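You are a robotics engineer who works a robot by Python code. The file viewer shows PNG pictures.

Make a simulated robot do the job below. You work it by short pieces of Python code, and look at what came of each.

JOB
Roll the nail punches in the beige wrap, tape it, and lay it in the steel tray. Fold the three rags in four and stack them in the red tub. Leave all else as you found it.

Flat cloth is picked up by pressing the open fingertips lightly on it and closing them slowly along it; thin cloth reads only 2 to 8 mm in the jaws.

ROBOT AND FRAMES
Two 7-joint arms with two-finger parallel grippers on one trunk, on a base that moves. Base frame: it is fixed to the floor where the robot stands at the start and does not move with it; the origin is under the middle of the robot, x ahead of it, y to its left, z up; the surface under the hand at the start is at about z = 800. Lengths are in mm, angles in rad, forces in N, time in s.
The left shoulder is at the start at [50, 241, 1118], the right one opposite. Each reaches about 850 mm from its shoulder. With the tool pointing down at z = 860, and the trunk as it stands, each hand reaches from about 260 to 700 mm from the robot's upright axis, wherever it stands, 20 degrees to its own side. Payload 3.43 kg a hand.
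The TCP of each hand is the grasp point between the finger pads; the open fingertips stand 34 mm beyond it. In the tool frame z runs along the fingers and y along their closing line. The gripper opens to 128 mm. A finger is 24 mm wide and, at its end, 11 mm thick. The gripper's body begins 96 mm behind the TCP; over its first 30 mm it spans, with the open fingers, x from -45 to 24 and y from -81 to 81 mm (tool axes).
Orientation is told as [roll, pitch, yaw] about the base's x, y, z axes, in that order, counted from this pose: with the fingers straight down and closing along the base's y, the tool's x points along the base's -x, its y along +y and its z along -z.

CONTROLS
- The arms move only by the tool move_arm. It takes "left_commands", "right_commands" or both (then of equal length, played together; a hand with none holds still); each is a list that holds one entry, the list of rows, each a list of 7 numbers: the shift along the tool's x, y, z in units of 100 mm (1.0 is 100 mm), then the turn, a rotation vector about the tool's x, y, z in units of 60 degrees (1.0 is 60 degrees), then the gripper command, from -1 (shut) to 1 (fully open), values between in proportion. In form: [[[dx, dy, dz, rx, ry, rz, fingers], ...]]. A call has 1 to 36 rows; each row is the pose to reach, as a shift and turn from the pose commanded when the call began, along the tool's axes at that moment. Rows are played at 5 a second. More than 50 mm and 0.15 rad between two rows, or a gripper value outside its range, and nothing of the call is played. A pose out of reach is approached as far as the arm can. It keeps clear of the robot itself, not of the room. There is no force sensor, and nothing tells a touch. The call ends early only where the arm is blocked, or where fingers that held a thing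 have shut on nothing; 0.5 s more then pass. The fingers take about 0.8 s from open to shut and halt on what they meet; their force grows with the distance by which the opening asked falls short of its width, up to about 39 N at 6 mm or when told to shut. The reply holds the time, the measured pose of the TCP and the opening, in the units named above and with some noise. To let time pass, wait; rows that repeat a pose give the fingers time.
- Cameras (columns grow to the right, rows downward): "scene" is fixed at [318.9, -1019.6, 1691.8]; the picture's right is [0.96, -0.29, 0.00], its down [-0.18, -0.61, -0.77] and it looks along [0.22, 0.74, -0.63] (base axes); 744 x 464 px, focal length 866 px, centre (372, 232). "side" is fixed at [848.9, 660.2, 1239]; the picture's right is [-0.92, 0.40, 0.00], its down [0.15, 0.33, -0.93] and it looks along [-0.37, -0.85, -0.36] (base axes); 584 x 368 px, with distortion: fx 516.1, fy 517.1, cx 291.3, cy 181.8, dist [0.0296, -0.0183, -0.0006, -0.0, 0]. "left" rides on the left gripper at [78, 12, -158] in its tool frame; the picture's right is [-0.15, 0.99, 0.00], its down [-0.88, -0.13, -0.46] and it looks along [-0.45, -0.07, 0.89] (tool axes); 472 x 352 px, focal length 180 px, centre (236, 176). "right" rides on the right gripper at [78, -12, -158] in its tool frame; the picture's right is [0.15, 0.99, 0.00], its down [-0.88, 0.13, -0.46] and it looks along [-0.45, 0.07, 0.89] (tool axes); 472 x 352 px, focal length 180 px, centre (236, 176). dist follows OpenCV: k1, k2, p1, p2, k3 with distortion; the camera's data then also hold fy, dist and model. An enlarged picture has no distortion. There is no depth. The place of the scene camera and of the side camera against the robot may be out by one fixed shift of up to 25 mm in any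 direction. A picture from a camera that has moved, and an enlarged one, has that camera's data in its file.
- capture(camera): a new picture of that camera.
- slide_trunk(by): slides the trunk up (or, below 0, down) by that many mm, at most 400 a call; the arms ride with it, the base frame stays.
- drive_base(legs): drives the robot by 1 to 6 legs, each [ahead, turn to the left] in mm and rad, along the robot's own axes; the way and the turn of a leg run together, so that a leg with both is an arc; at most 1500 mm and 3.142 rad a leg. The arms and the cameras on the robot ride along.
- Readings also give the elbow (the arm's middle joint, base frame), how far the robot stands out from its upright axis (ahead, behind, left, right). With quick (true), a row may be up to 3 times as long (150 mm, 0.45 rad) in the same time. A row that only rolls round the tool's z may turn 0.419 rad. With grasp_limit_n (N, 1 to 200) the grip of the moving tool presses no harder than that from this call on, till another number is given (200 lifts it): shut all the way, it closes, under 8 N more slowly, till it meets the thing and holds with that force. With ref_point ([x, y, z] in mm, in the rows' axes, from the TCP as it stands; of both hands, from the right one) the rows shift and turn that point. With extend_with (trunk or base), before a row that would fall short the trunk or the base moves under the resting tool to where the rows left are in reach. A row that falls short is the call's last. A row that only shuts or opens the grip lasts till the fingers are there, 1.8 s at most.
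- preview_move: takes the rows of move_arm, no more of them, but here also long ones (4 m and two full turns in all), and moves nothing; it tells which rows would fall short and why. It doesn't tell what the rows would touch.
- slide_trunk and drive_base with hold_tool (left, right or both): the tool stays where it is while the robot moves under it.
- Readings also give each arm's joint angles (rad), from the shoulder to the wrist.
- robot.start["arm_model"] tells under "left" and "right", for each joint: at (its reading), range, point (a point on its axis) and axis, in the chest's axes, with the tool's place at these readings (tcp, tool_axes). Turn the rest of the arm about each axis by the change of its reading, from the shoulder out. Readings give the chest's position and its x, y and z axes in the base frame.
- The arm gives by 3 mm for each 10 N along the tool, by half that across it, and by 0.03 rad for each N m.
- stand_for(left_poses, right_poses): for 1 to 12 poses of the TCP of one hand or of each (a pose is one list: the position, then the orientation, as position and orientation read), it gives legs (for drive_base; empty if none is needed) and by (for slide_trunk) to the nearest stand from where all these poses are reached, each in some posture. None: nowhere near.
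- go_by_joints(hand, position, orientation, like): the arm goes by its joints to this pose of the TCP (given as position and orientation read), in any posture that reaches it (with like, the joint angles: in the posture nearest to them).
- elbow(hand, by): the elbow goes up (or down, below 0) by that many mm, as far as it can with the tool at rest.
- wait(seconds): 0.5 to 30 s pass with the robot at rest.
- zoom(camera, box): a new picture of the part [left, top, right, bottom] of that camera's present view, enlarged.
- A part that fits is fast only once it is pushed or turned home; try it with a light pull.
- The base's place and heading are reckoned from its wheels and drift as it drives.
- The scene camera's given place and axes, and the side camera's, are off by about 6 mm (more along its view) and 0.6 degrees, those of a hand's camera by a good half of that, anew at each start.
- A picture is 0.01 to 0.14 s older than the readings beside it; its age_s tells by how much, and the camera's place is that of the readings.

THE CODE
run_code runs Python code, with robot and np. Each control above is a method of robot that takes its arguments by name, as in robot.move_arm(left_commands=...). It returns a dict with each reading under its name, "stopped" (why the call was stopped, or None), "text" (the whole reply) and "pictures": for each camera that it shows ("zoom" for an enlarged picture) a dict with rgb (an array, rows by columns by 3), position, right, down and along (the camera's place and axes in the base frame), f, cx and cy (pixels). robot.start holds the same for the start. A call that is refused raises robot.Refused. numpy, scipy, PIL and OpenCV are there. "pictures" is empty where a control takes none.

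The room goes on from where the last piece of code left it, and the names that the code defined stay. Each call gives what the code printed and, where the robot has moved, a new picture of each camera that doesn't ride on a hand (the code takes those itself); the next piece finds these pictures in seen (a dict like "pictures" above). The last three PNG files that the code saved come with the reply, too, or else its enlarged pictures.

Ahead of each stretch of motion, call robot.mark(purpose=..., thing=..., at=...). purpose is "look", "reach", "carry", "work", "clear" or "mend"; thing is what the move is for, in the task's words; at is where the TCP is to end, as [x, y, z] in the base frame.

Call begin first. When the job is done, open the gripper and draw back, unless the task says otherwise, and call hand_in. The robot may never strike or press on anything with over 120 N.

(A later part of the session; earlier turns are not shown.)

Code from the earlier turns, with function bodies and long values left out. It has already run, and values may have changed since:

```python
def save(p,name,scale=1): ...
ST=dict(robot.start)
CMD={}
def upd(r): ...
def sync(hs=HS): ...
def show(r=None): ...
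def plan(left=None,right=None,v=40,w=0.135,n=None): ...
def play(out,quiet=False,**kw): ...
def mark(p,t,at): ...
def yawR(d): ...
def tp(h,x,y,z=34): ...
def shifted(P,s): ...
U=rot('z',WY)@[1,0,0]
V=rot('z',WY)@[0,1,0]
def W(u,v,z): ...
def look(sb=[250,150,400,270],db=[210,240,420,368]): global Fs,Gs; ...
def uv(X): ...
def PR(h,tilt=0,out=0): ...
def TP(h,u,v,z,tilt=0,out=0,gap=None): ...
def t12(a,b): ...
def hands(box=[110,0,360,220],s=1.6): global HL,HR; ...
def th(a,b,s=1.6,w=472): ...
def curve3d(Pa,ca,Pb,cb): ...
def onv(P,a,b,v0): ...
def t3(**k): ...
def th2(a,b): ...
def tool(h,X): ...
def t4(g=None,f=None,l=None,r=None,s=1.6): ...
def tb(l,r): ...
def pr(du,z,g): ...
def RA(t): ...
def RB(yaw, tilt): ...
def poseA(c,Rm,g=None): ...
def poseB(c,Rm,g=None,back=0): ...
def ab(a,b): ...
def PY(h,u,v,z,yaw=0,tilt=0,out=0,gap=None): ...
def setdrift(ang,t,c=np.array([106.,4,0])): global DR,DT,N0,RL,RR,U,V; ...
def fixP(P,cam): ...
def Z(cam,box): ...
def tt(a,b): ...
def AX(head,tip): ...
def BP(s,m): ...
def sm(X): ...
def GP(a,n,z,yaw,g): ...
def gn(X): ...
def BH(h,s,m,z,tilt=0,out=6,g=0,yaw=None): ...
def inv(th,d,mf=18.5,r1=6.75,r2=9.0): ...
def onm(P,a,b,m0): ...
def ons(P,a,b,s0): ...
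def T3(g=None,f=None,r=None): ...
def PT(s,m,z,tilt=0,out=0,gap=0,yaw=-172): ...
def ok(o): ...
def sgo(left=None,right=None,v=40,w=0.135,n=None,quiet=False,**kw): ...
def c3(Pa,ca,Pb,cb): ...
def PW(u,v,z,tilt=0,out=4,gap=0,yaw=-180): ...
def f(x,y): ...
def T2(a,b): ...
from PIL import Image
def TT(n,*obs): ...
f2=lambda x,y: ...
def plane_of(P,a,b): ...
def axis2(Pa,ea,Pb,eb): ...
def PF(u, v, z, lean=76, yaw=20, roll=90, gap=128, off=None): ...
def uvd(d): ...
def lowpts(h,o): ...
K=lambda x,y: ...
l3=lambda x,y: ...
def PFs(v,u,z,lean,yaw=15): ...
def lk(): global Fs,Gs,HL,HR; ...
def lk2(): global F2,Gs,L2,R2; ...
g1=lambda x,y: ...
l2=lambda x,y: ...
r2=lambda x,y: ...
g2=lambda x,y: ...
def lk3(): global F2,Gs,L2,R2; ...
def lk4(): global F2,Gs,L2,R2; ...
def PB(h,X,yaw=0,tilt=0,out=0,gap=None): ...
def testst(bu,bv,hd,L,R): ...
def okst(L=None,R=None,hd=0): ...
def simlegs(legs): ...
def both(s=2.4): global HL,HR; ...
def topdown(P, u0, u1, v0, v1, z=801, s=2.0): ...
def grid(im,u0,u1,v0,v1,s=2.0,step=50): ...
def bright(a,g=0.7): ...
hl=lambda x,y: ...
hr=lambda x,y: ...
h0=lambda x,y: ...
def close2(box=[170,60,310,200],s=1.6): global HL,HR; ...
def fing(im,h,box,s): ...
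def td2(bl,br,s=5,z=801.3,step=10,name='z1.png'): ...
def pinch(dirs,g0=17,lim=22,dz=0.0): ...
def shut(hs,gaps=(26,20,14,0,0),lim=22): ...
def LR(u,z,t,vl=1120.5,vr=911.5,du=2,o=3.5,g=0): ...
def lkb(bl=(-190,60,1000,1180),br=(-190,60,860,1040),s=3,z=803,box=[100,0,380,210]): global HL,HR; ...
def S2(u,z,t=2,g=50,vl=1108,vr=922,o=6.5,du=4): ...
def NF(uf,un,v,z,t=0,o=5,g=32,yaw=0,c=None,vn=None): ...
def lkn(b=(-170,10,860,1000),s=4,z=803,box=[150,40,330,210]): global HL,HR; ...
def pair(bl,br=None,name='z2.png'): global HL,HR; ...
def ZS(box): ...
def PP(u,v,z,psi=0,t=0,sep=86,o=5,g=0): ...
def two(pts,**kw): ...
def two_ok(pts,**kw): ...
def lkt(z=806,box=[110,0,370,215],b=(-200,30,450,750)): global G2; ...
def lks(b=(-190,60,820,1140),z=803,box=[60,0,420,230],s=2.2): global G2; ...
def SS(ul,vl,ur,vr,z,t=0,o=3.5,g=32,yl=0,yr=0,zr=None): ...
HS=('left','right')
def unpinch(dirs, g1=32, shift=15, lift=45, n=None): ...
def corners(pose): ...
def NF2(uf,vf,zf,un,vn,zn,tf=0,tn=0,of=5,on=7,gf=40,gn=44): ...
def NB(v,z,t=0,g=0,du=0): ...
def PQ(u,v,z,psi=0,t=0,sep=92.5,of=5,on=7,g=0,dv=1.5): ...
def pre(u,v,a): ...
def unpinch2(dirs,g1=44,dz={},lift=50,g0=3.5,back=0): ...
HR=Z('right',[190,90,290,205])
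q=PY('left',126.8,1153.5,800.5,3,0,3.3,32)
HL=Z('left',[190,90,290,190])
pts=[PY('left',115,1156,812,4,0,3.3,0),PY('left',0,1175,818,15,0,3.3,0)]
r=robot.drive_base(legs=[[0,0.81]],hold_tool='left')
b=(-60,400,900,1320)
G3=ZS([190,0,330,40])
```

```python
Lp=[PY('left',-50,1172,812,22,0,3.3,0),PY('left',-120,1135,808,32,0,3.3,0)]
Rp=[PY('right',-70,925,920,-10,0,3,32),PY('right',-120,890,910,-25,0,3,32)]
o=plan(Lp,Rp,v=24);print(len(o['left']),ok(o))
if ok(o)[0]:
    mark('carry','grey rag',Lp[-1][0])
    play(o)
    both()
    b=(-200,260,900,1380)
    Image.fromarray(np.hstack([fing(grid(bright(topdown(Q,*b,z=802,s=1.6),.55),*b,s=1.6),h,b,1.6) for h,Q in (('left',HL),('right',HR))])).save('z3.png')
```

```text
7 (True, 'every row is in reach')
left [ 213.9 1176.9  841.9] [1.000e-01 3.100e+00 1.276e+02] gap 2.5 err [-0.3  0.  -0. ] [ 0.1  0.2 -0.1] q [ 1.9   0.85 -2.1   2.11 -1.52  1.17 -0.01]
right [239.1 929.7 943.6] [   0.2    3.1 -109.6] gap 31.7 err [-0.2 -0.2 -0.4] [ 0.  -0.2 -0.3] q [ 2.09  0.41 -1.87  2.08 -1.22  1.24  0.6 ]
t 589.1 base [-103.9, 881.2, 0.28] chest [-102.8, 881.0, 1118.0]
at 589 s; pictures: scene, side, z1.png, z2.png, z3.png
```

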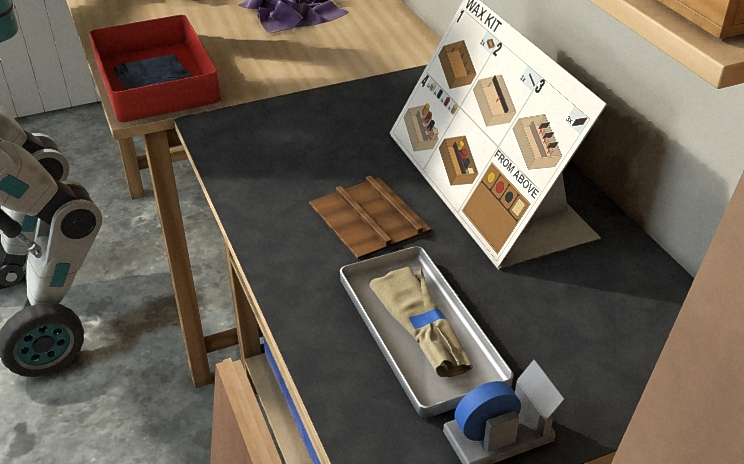

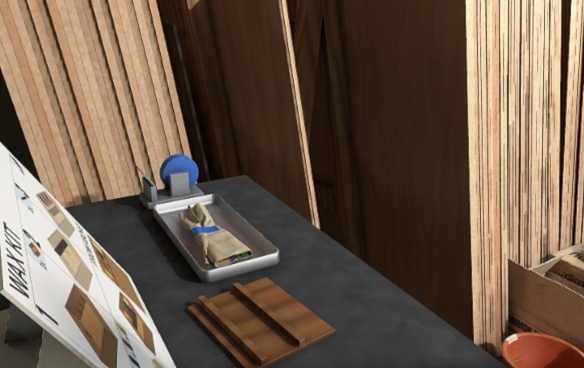

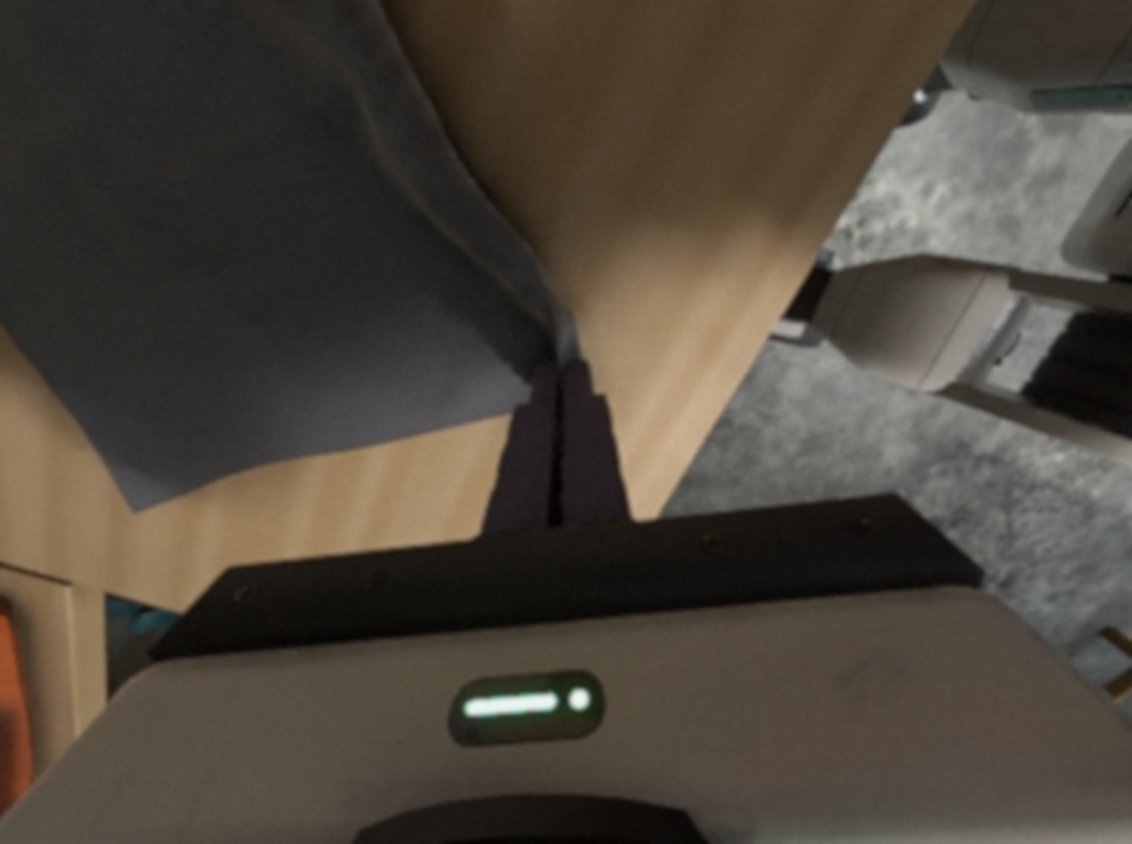

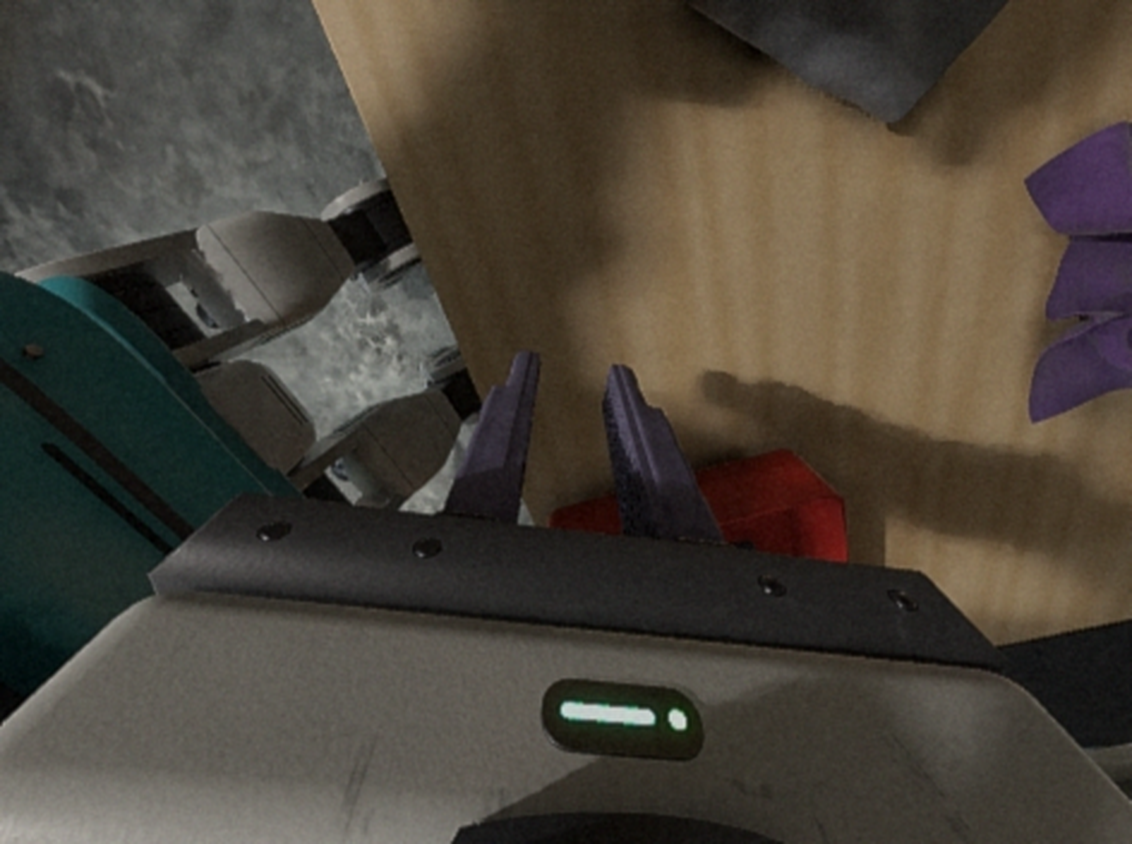

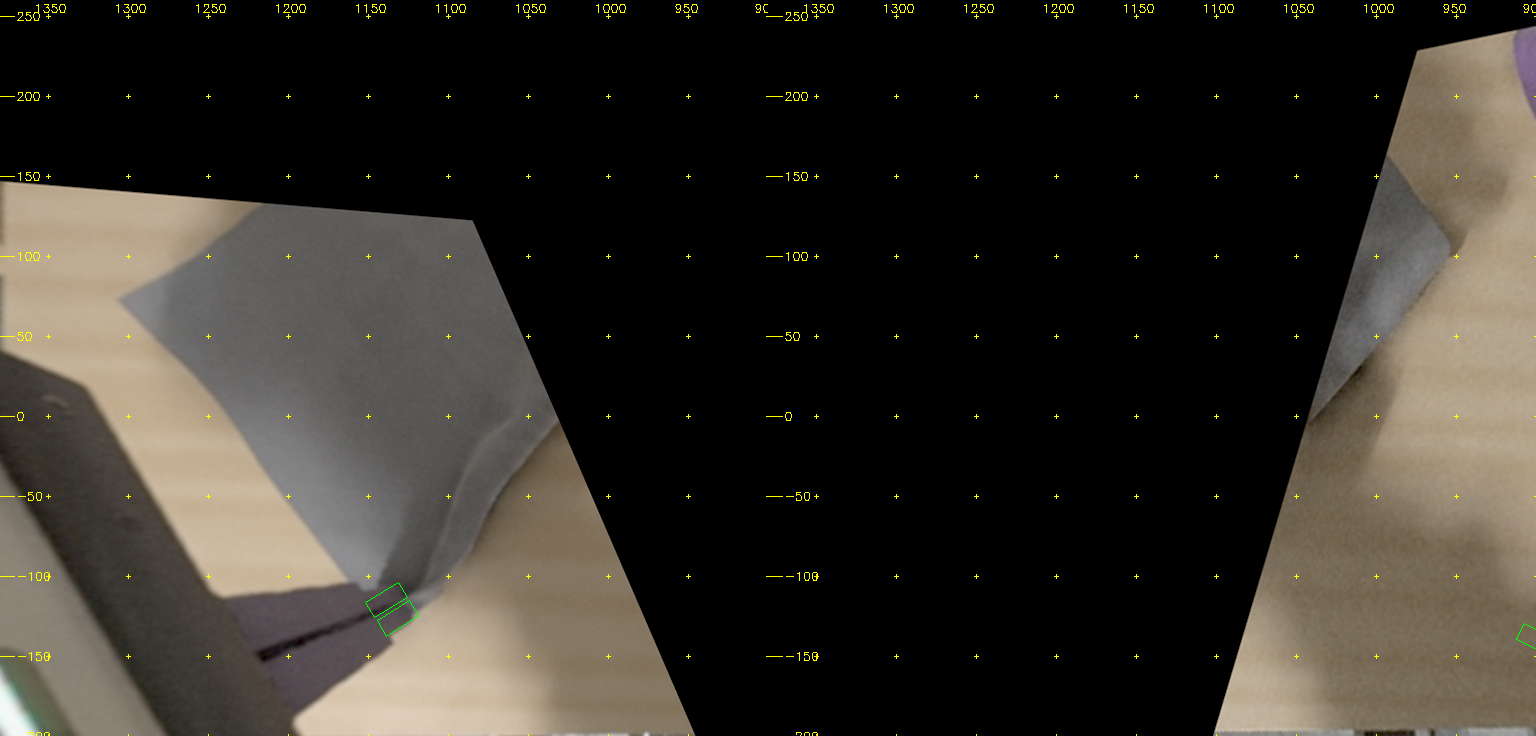

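```python
q=PY('left',-121,1134.5,801.2,33,0,3.3,0)
mark('clear','grey rag',q[0])
sgo(left=[q],v=7,quiet=True)
d=-(np.cos(np.radians(33))*U+np.sin(np.radians(33))*V)
unpinch2({'left':d},g1=36,lift=32,g0=2.5)
Lp=[PY('left',-40,1220,848,0,0,3.3,32),PY('left',60,1275,845,-40,0,3.3,32),PY('left',75,1277.5,832,-50,0,3.3,32)]
Rp=[PY('right',-135,920,895,-35,0,3.3,32),PY('right',-135,1060,860,-50,0,3.3,32),PY('right',-131,1118,832,-55,0,3.3,32)]
o=plan(Lp,Rp,v=40);print(len(o['left']),ok(o))
if ok(o)[0]:
    mark('reach','grey rag',Lp[-1][0])
    play(o)
    pair([130,20,350,200])
    td2((10,130,1210,1330),(-190,-70,1050,1170),s=6,z=801.5)
```

```text
left [ 200.6 1165.6  866.9] [  0.    3.2 128.5] gap 36.4 err [ 0.4 -0.2 -0.2] [ 0.1  0.1 -0.2] q [ 1.94  0.87 -2.05  2.18 -1.48  1.22  0.06]
right [239.1 929.9 943.7] [ 1.000e-01  3.000e+00 -1.094e+02] gap 31.7 err [-0.2  0.  -0.3] [-0.1 -0.1 -0.1] q [ 2.09  0.41 -1.87  2.08 -1.22  1.24  0.6 ]
t 596.4 base [-103.9, 881.2, 0.28] chest [-102.7, 880.9, 1118.0]
13 (True, 'every row is in reach')
left [ 396.5 1338.5  865.6] [ 0.   3.4 45.9] gap 33.5 err [-0.1  0.5 -0.3] [-0.1  0.1  0.2] q [ 1.66  0.51 -1.88  0.84 -1.29  1.47 -2.33]
right [ 204.6 1156.4  865.7] [   0.2    3.5 -139.1] gap 31.7 err [-0.1  0.4 -0.2] [-0.  -0.3  0.1] q [ 1.57 -0.32 -1.63  1.25 -1.61  1.49  1.14]
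t 600.5 base [-103.9, 881.2, 0.28] chest [-102.8, 881.1, 1118.7]
at 600 s; pictures: scene, side, z2.png, z1.png
```

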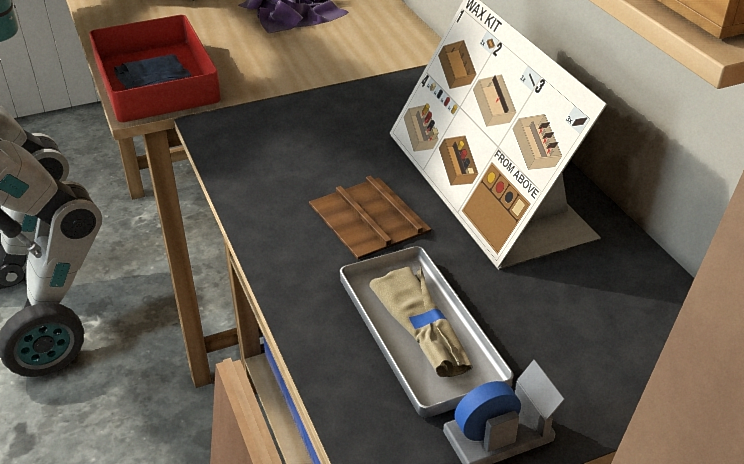

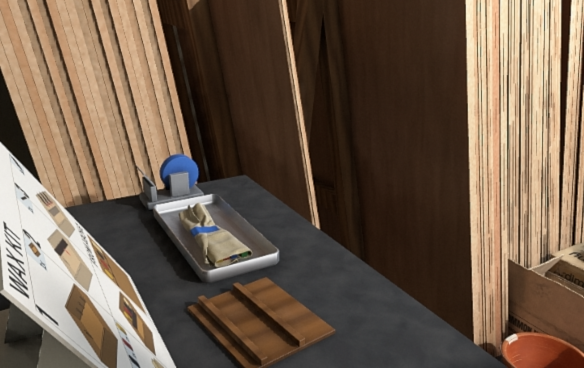

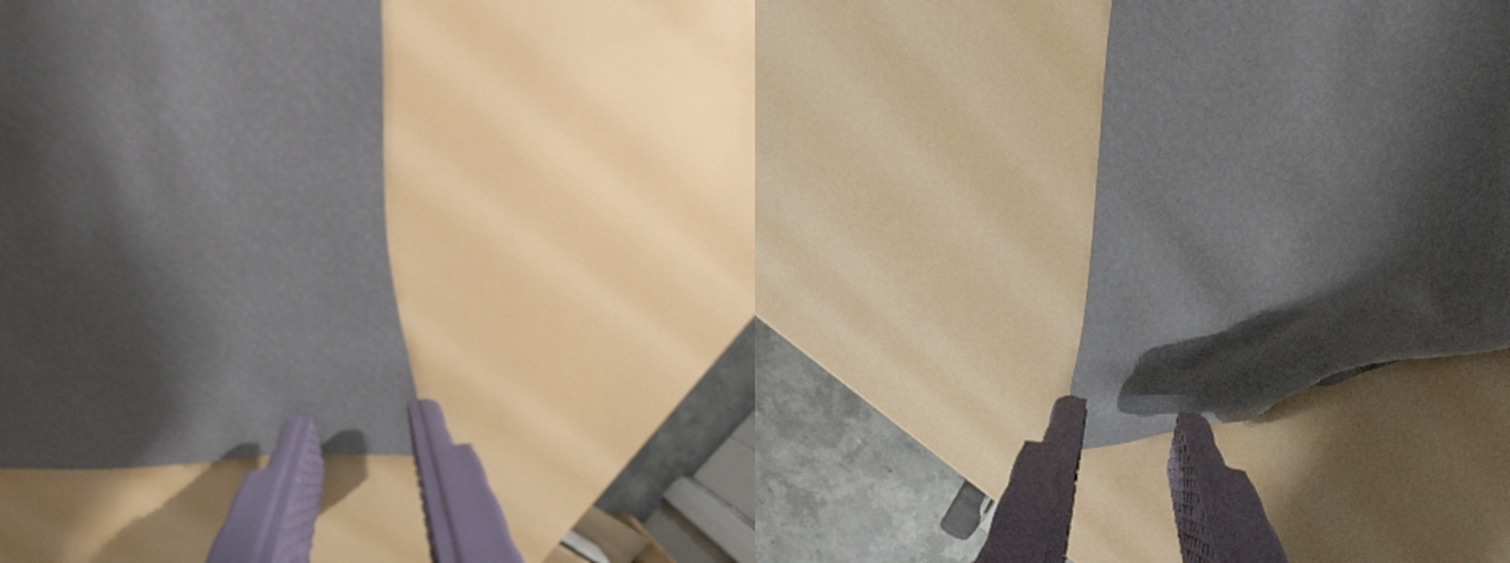

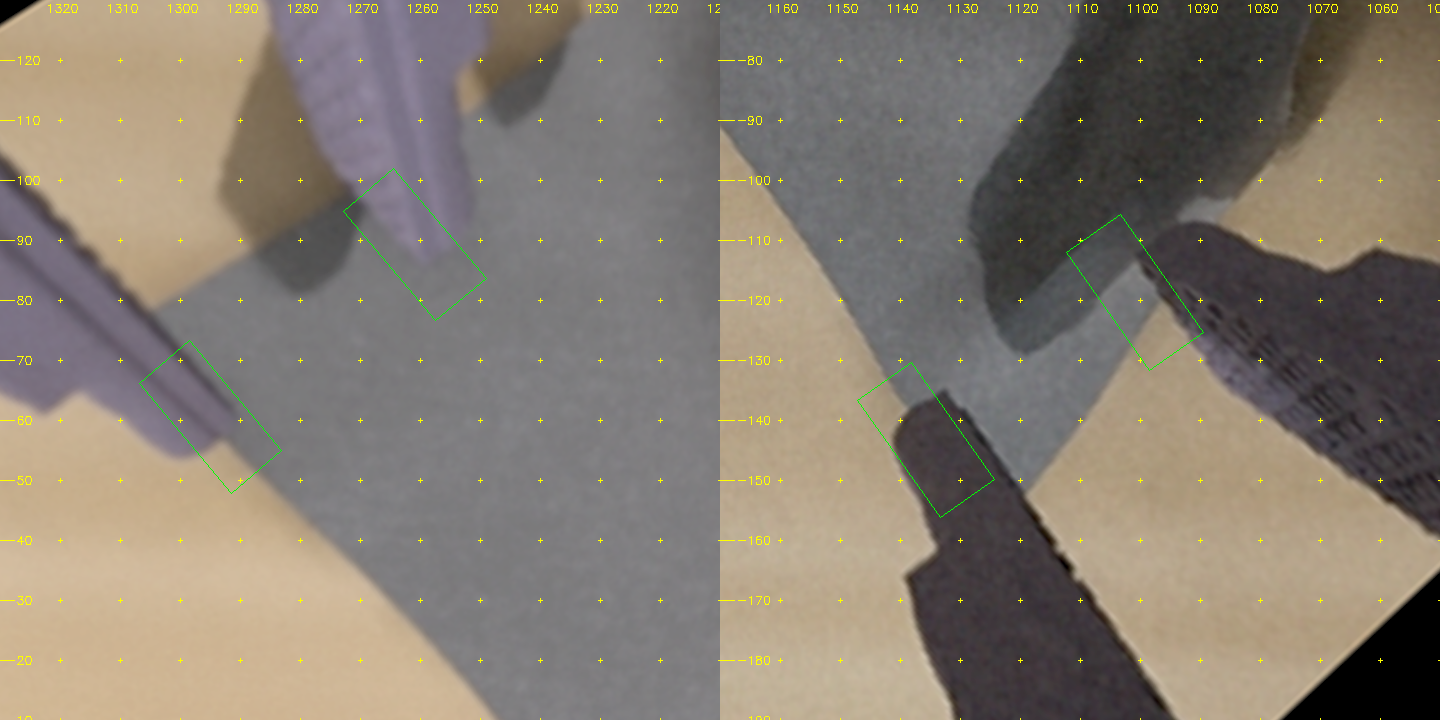

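```python
def gp(z,g=32): return PY('left',72,1275,z,-48,0,3.3,g),PY('right',-124,1125.3,z,-56,0,3.3,g)
mark('reach','grey rag',gp(801)[0][0])
two([gp(810),gp(801.0)],v=[22,7])
close2()
td2((10,130,1210,1330),(-190,-70,1050,1170),s=6,z=801.5)
```

```text
Traceback (most recent call last):
  File "code330", line 4, in <module>
    two([gp(810),gp(801.0)],v=[22,7])
    ~~~^^^^^^^^^^^^^^^^^^^^^^^^^^^^^^
  File "code283", line 10, in two
    def two(pts,**kw): return sgo(left=[p[0] for p in pts],right=[p[1] for p in pts],**kw)
                              ~~~^^^^^^^^^^^^^^^^^^^^^^^^^^^^^^^^^^^^^^^^^^^^^^^^^^^^^^^^^
  File "code194", line 10, in sgo
    if not g: raise Exception('preview: '+t)
              ^^^^^^^^^^^^^^^^^^^^^^^^^^^^^^
Exception: preview: right hand would fall short: row 1, 2, 3, 4 (row 1: the arm would meet the robot's body; short by 14.0 mm and 0.0 rad; no clear posture reaches the last pose from here; it does with the tool turned by [0.209, 0.175, 0.017] rad about the base axes; with extend_
at 600 s; pictures: scene, side
```

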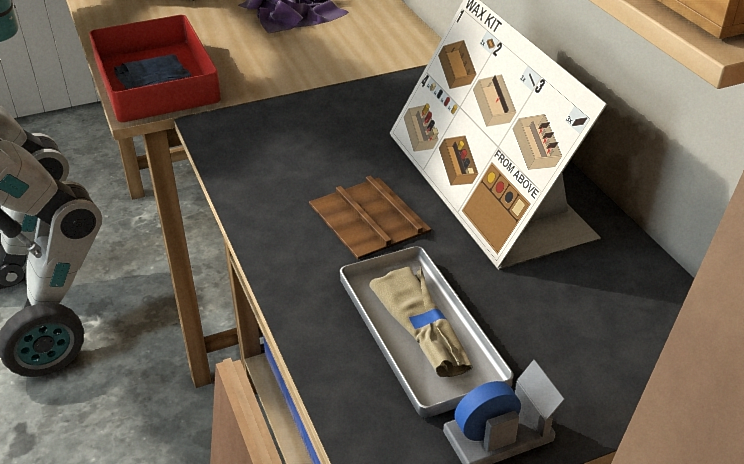

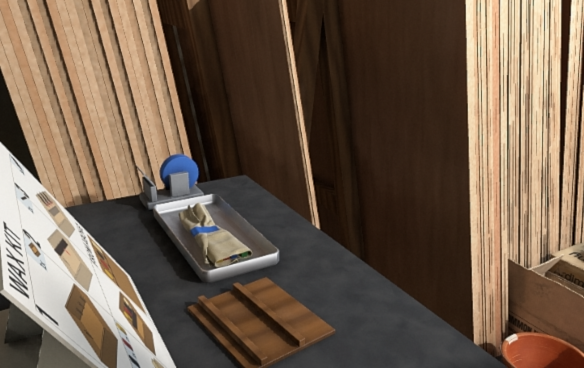

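```python
for nm,q in dict(down=PY('right',-131,1118,801,-55,0,3.3,32),shift=PY('right',-124,1125.3,832,-56,0,3.3,32),lean8=PY('right',-124,1125.3,801,-56,0,8,32),lean0=PY('right',-124,1125.3,801,-56,0,0,32),t2=PY('right',-124,1125.3,801,-56,2,3.3,32)).items():
    print(nm,ok(plan(right=[q],v=15)))
print(ST['right_elbow'] if 'right_elbow' in ST else [k for k in ST if 'elb' in k])
```

```text
down (False, "right hand would fall short: row 2, 3 (row 2: the arm would meet the robot's body; short by 9.0 mm and 0.0 rad; the last pose is in reach with the trunk moved by -50.0 mm; with extend_with the robot looks for a place from which the rows are in reach)")
shift (False, "right hand would fall short: row 1 (row 1: the arm would meet the robot's body; short by 10.0 mm and 0.017 rad; no clear posture reaches the last pose from here; it does with the tool turned by [0.209, 0.175, 0.017] rad about the base axes; with extend_with th")
lean8 (True, 'every row is in reach')
lean0 (False, "right hand would fall short: row 1, 2, 3 (row 1: the arm would meet the robot's body; short by 11.0 mm and 0.017 rad; no clear posture reaches the last pose from here; it does with the tool turned by [0.209, 0.175, 0.0] rad about the base axes; with extend_wit")
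t2 (True, 'every row is in reach')
[257.0, 854.0, 1118.0]
at 600 s; pictures: scene, side
```

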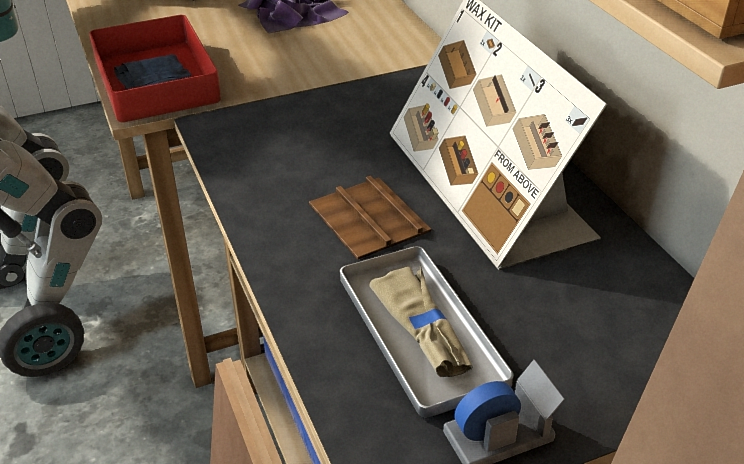

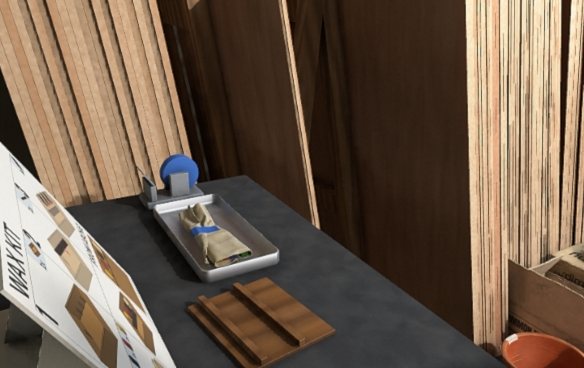

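```python
def gp(z,g=32): return PY('left',72,1275,z,-48,0,3.3,g),PY('right',-124,1125.3,z+0.9,-56,0,8,g)
mark('reach','grey rag',gp(801)[0][0])
two([gp(810),gp(801.0)],v=[22,7])
close2()
td2((10,130,1210,1330),(-190,-70,1050,1170),s=6,z=801.5)
```

```text
left [ 394.1 1334.9  836.2] [-0.1  3.2 47.7] gap 30.6 err [ 0.3 -0.4  1.3] [-0.  -0.1  0. ] q [ 1.62  0.52 -1.89  0.86 -1.3   1.41 -2.28]
right [ 208.9 1162.1  837. ] [-1.000e-01  8.000e+00 -1.405e+02] gap 31.7 err [ 0.1 -0.1  1.4] [ 0.1  0.1 -0.2] q [ 1.54 -0.31 -1.7   1.3  -1.7   1.4   1.22]
t 601.6 base [-103.9, 881.2, 0.28] chest [-103.2, 880.6, 1118.8]
at 602 s; pictures: scene, side, z3.png, z1.png
```

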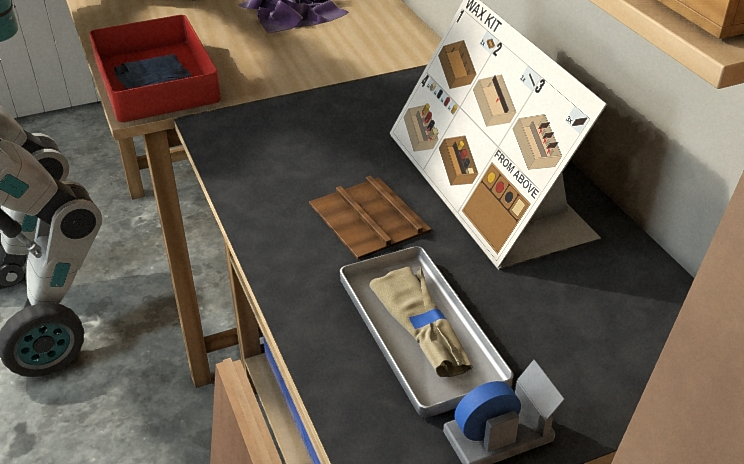

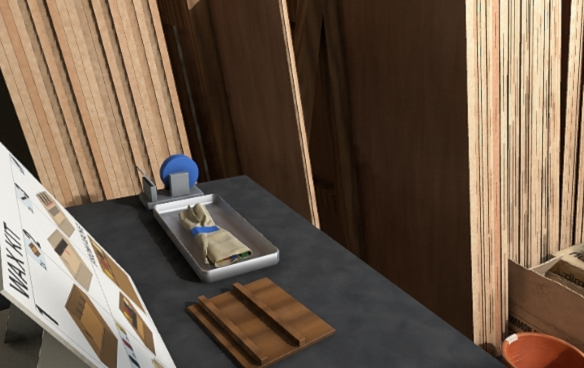

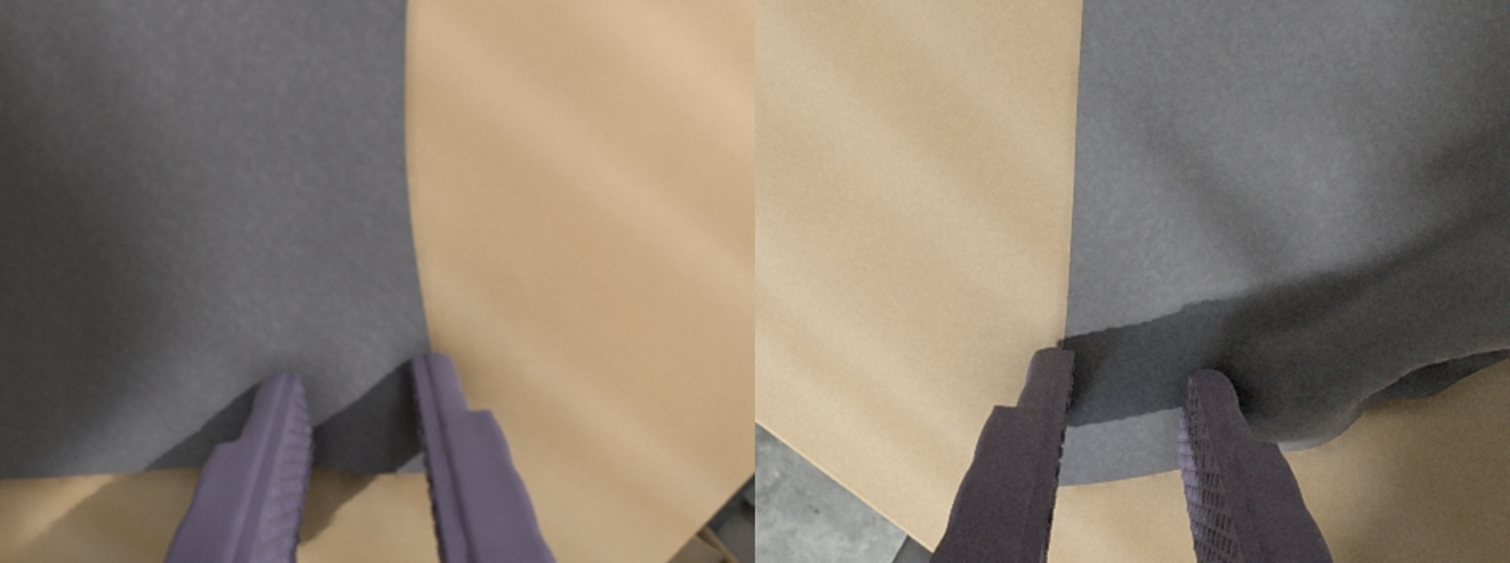

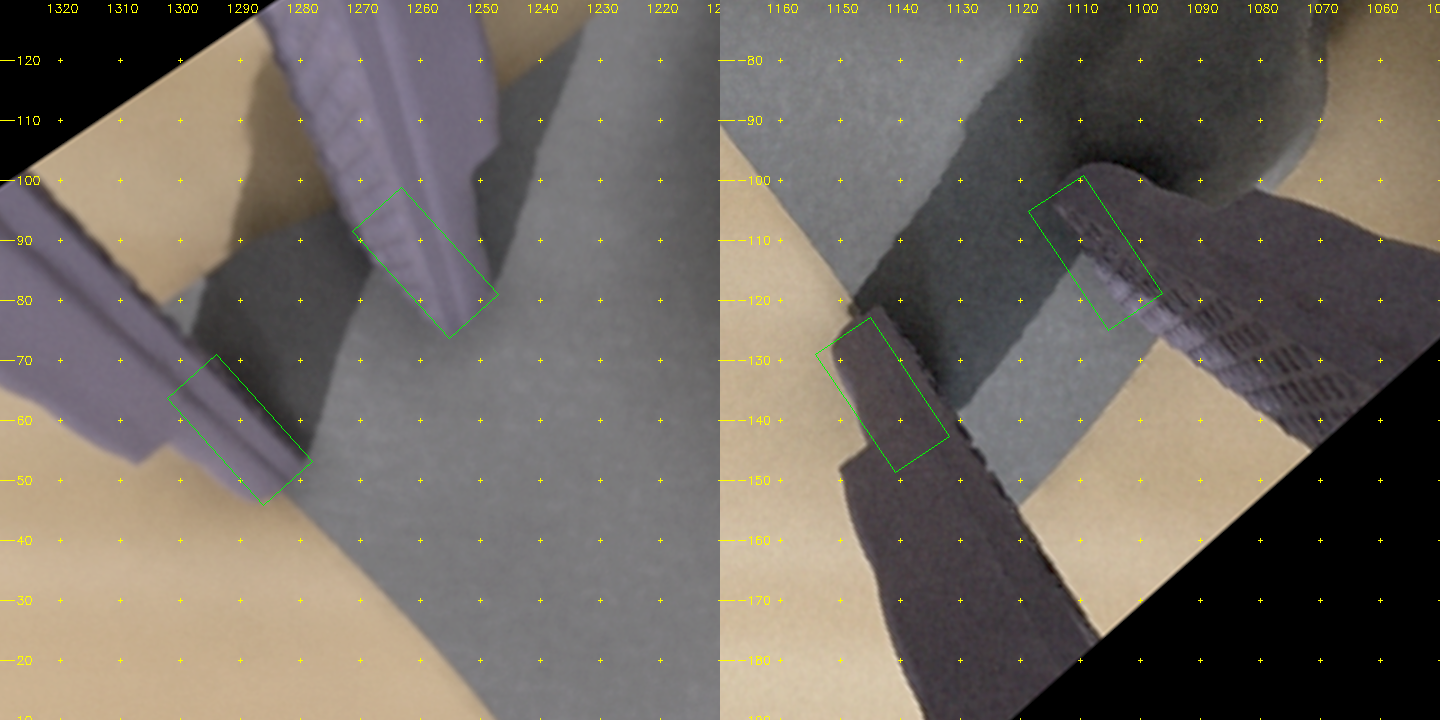

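```python
mark('work','grey rag',CMD['left'][0])
shut(HS,gaps=(26,20,14,0))
def SQ(u,v,z,psi=0,t=0,sep=246.6,ol=3.3,orr=3.3,g=0,yl=0,yr=0,dz=0):
    a=np.radians(psi);f=np.array([-np.sin(a),np.cos(a)])
    L=np.array([u,v])+f*sep/2;R=np.array([u,v])-f*sep/2
    return PY('left',L[0],L[1],z,psi+yl,t,ol,g),PY('right',R[0],R[1],z+dz,psi+yr,t,orr,g)
p1=SQ(-20,1190,850,-52,0,246.6,3.3,7,0,4,-3)
if min(ST['left_finger_gap'],ST['right_finger_gap'])>1.2:
    mark('carry','grey rag',p1[0][0])
    two([p1],v=18)
    pair([130,20,350,200])
```

```text
left [ 393.6 1334.9  836.3] [ 0.   3.3 47.7] gap 2.5 err [-0.2 -0.4  1.4] [-0.  0. -0.] q [ 1.62  0.52 -1.89  0.86 -1.3   1.41 -2.28]
right [ 208.6 1161.6  837.1] [   0.     8.3 -140.3] gap 0.0 err [-0.2 -0.6  1.5] [ 0.2 -0.2 -0.1] q [ 1.54 -0.3  -1.7   1.31 -1.71  1.4   1.23]
t 609.2 base [-103.9, 881.2, 0.28] chest [-103.1, 880.6, 1118.7]
at 609 s; pictures: scene, side
```

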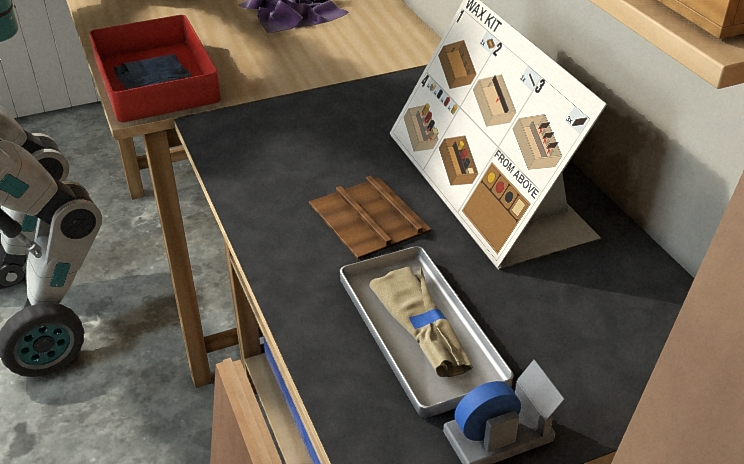

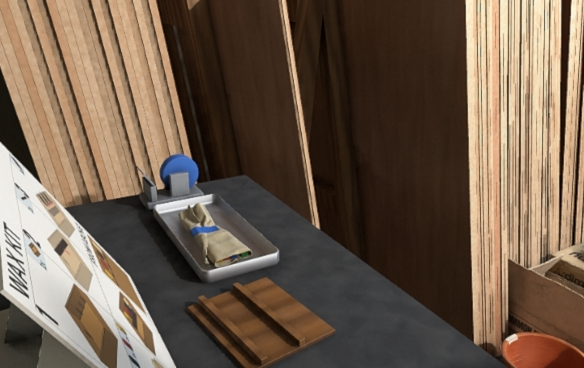

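```python
close2([170,70,310,210])
td2((10,130,1210,1330),(-190,-70,1050,1170),s=6,z=801.5)
```

```text
at 609 s; pictures: z3.png, z1.png
```

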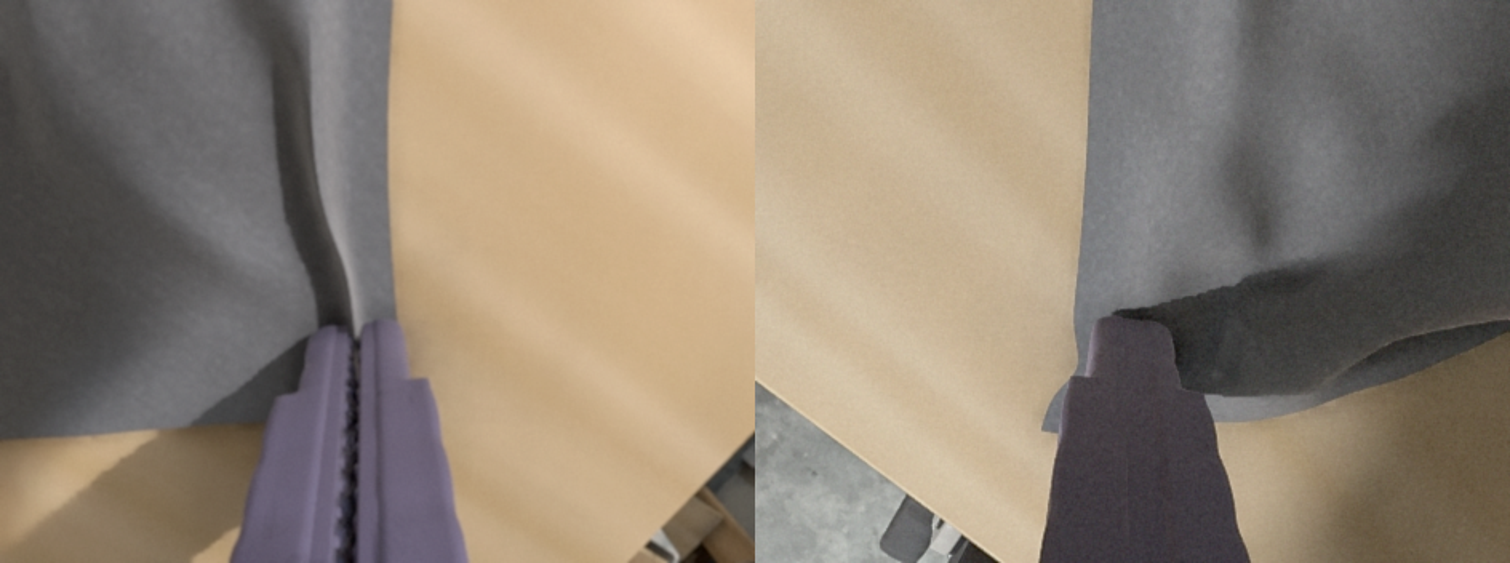

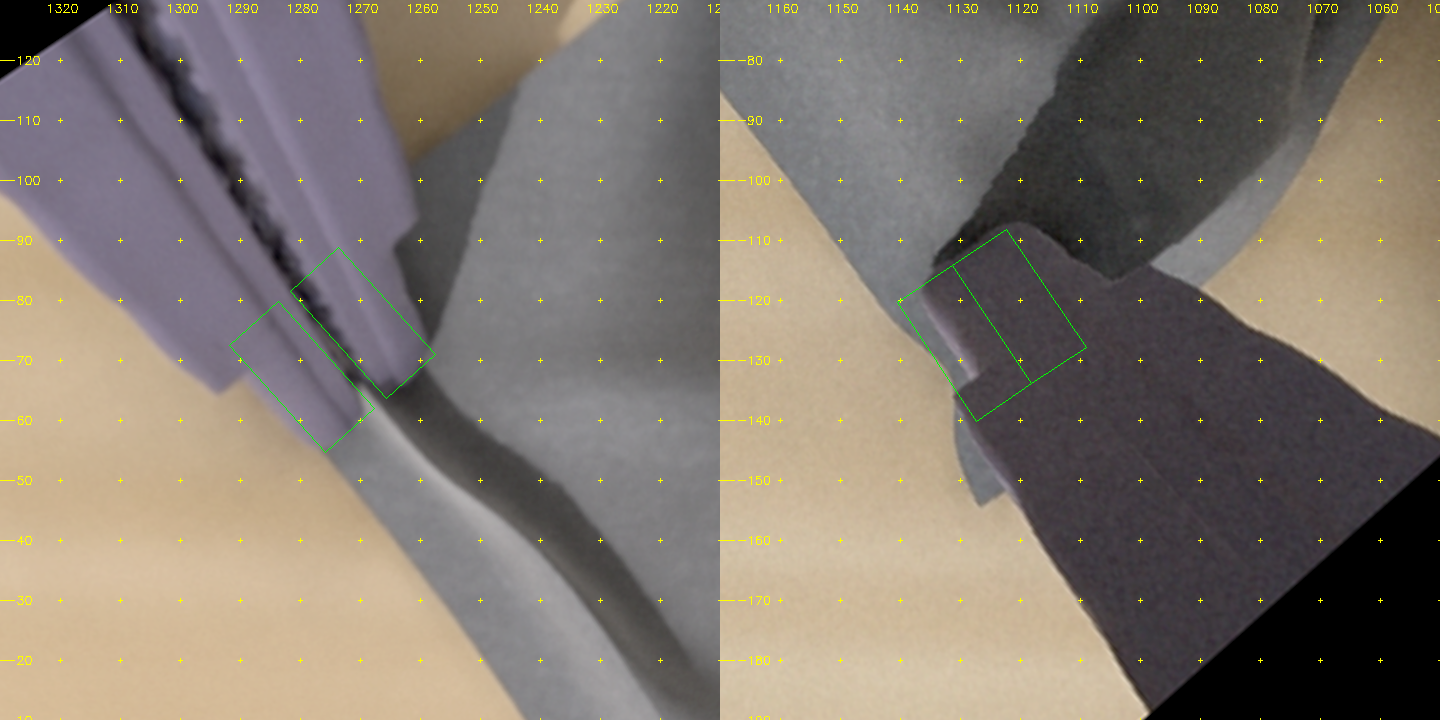

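```python
ce=np.array([-124,1125.3]);eu=np.array([np.cos(np.radians(-56)),np.sin(np.radians(-56))]);ev=np.array([-eu[1],eu[0]])
c=ce+10.5*eu+4*ev;print(c)
for ln in (3,4,5,6):
    pts=[PY('right',ce[0],ce[1],812,-56,0,8,12),PY('right',c[0],c[1],816,-56,0,ln,36)]
    res=ok(plan(right=pts+[PY('right',c[0],c[1],800.6,-56,0,ln,36)],v=12));print(ln,res)
    if res[0]: break
mark('mend','grey rag',pts[-1][0])
sgo(right=pts,v=12,grasp_limit_n=200)
close2([170,70,310,210])
td2((10,130,1210,1330),(-190,-70,1050,1170),s=6,z=801.5)
```

```text
[-114.81232422 1118.8318771 ]
3 (False, "right hand would fall short: row 4, 5 (row 4: the arm would meet the robot's body; short by 5.0 mm and 0.0 rad; the last pose is in reach with the trunk moved by -50.0 mm; with extend_with the robot looks for a place from which the rows are in reach)")
4 (True, 'every row is in reach')
left [ 393.6 1335.   836.2] [ 0.   3.3 47.7] gap 2.5 err [-0.2 -0.3  1.3] [-0.  0. -0.] q [ 1.62  0.52 -1.89  0.86 -1.3   1.41 -2.28]
right [ 220.  1158.3  850.1] [  -0.2    4.  -140.3] gap 36.0 err [-0.4  0.1  0.2] [ 0.2  0.1 -0. ] q [ 1.55 -0.31 -1.66  1.22 -1.63  1.46  1.12]
t 610.3 base [-103.9, 881.2, 0.28] chest [-103.0, 880.7, 1118.7]
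at 610 s; pictures: scene, side, z3.png, z1.png
```

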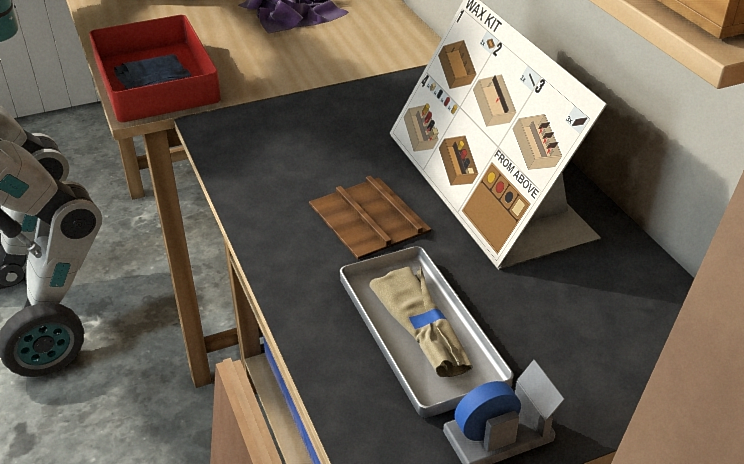

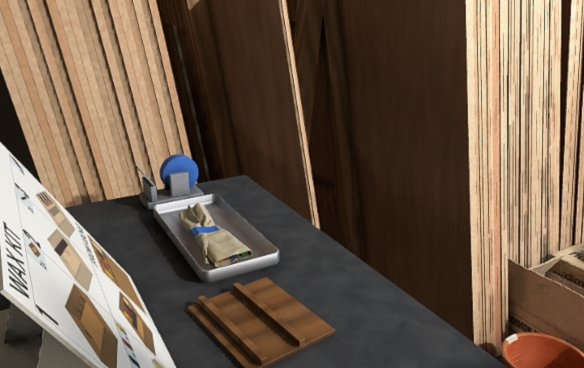

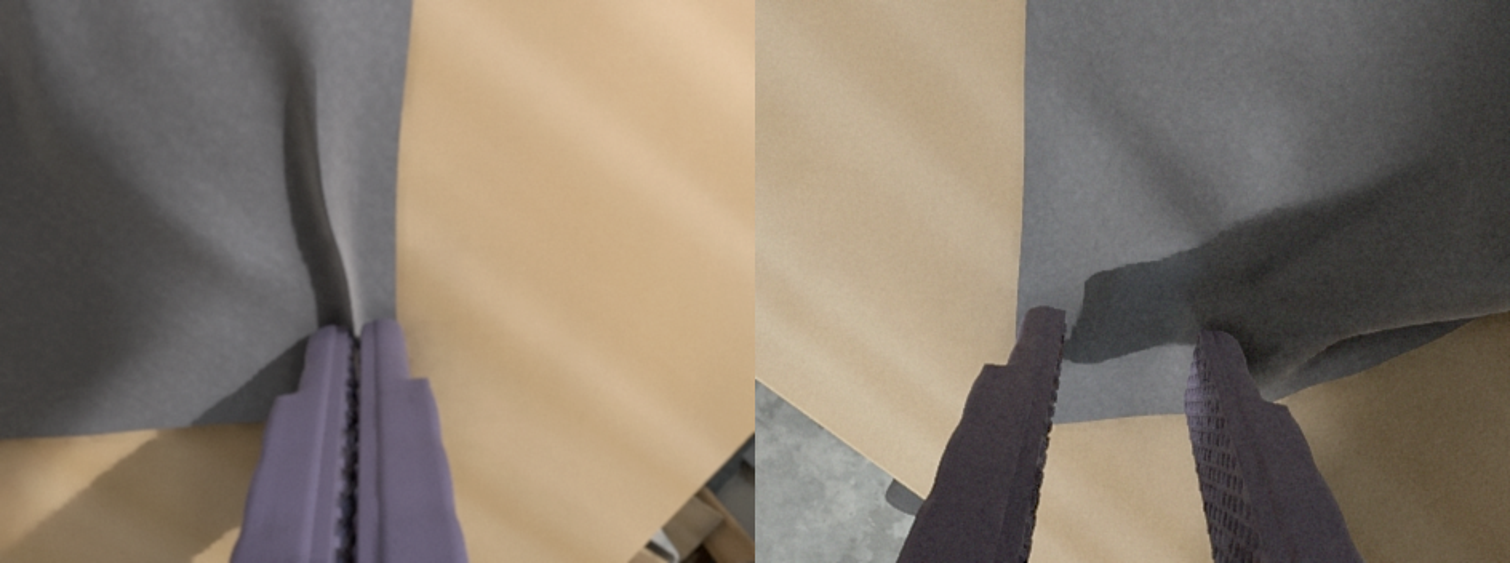

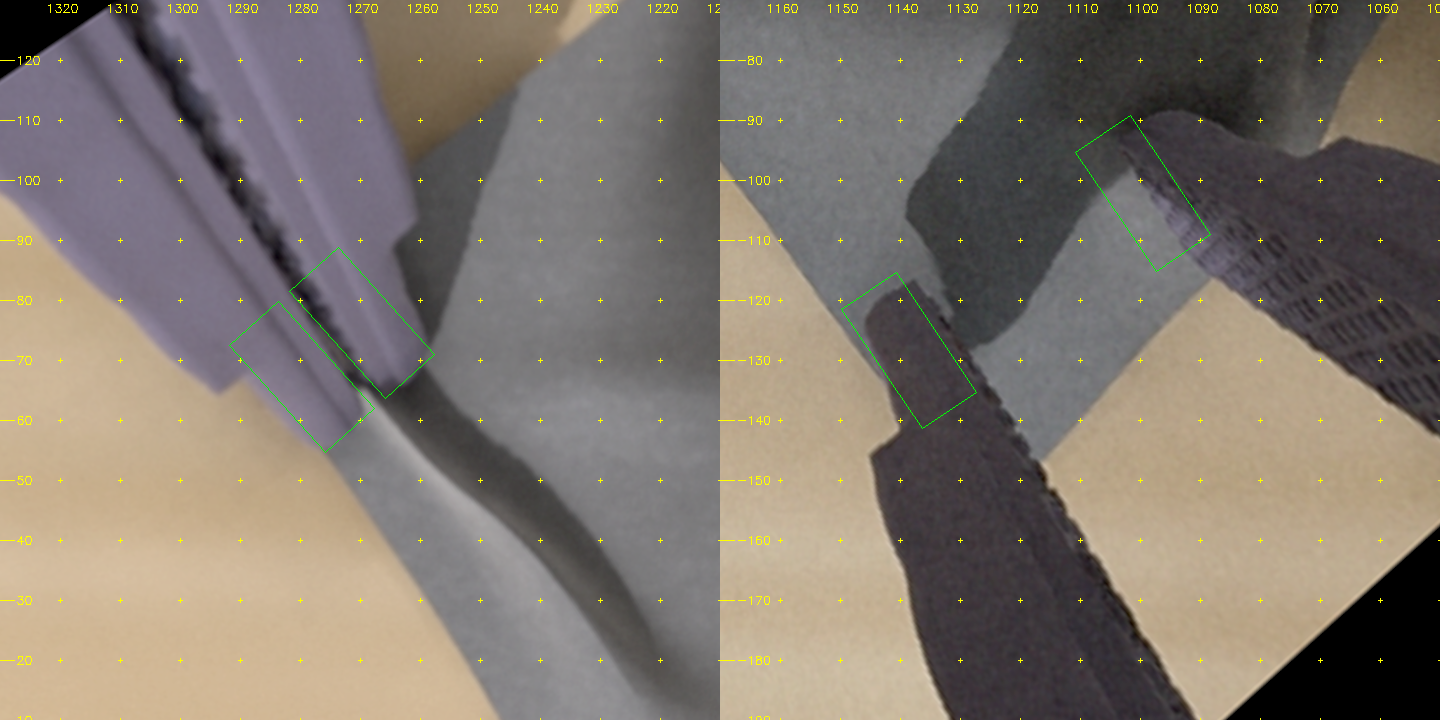

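```python
for sh,ln in ((6,4),(6,5),(5,5),(4,5),(3,5)):
    c2=c-sh*eu
    pts=[PY('right',c2[0],c2[1],808,-56,0,ln,36),PY('right',c2[0],c2[1],800.7,-56,0,ln,36)]
    res=ok(plan(right=pts,v=12));print(sh,ln,res[0])
    if res[0]: break
sgo(right=pts,v=[12,8],quiet=True)
play(plan(right=[(None,None,g) for g in (30,24,18)]))
close2([180,80,300,200])
```

```text
6 4 False
6 5 False
5 5 False
4 5 True
left [ 393.5 1335.   836.3] [ 0.   3.3 47.7] gap 2.5 err [-0.3 -0.3  1.4] [-0.  0. -0.] q [ 1.64  0.51 -1.94  0.86 -1.26  1.4  -2.29]
right [ 216.9 1161.3  836.5] [-1.000e-01  4.900e+00 -1.404e+02] gap 17.3 err [-0.5  0.4  1.9] [ 0.   0.1 -0.1] q [ 1.51 -0.32 -1.66  1.22 -1.68  1.45  1.14]
t 612.9 base [-103.9, 881.2, 0.28] chest [-103.1, 880.6, 1118.0]
at 613 s; pictures: scene, side, z3.png
```

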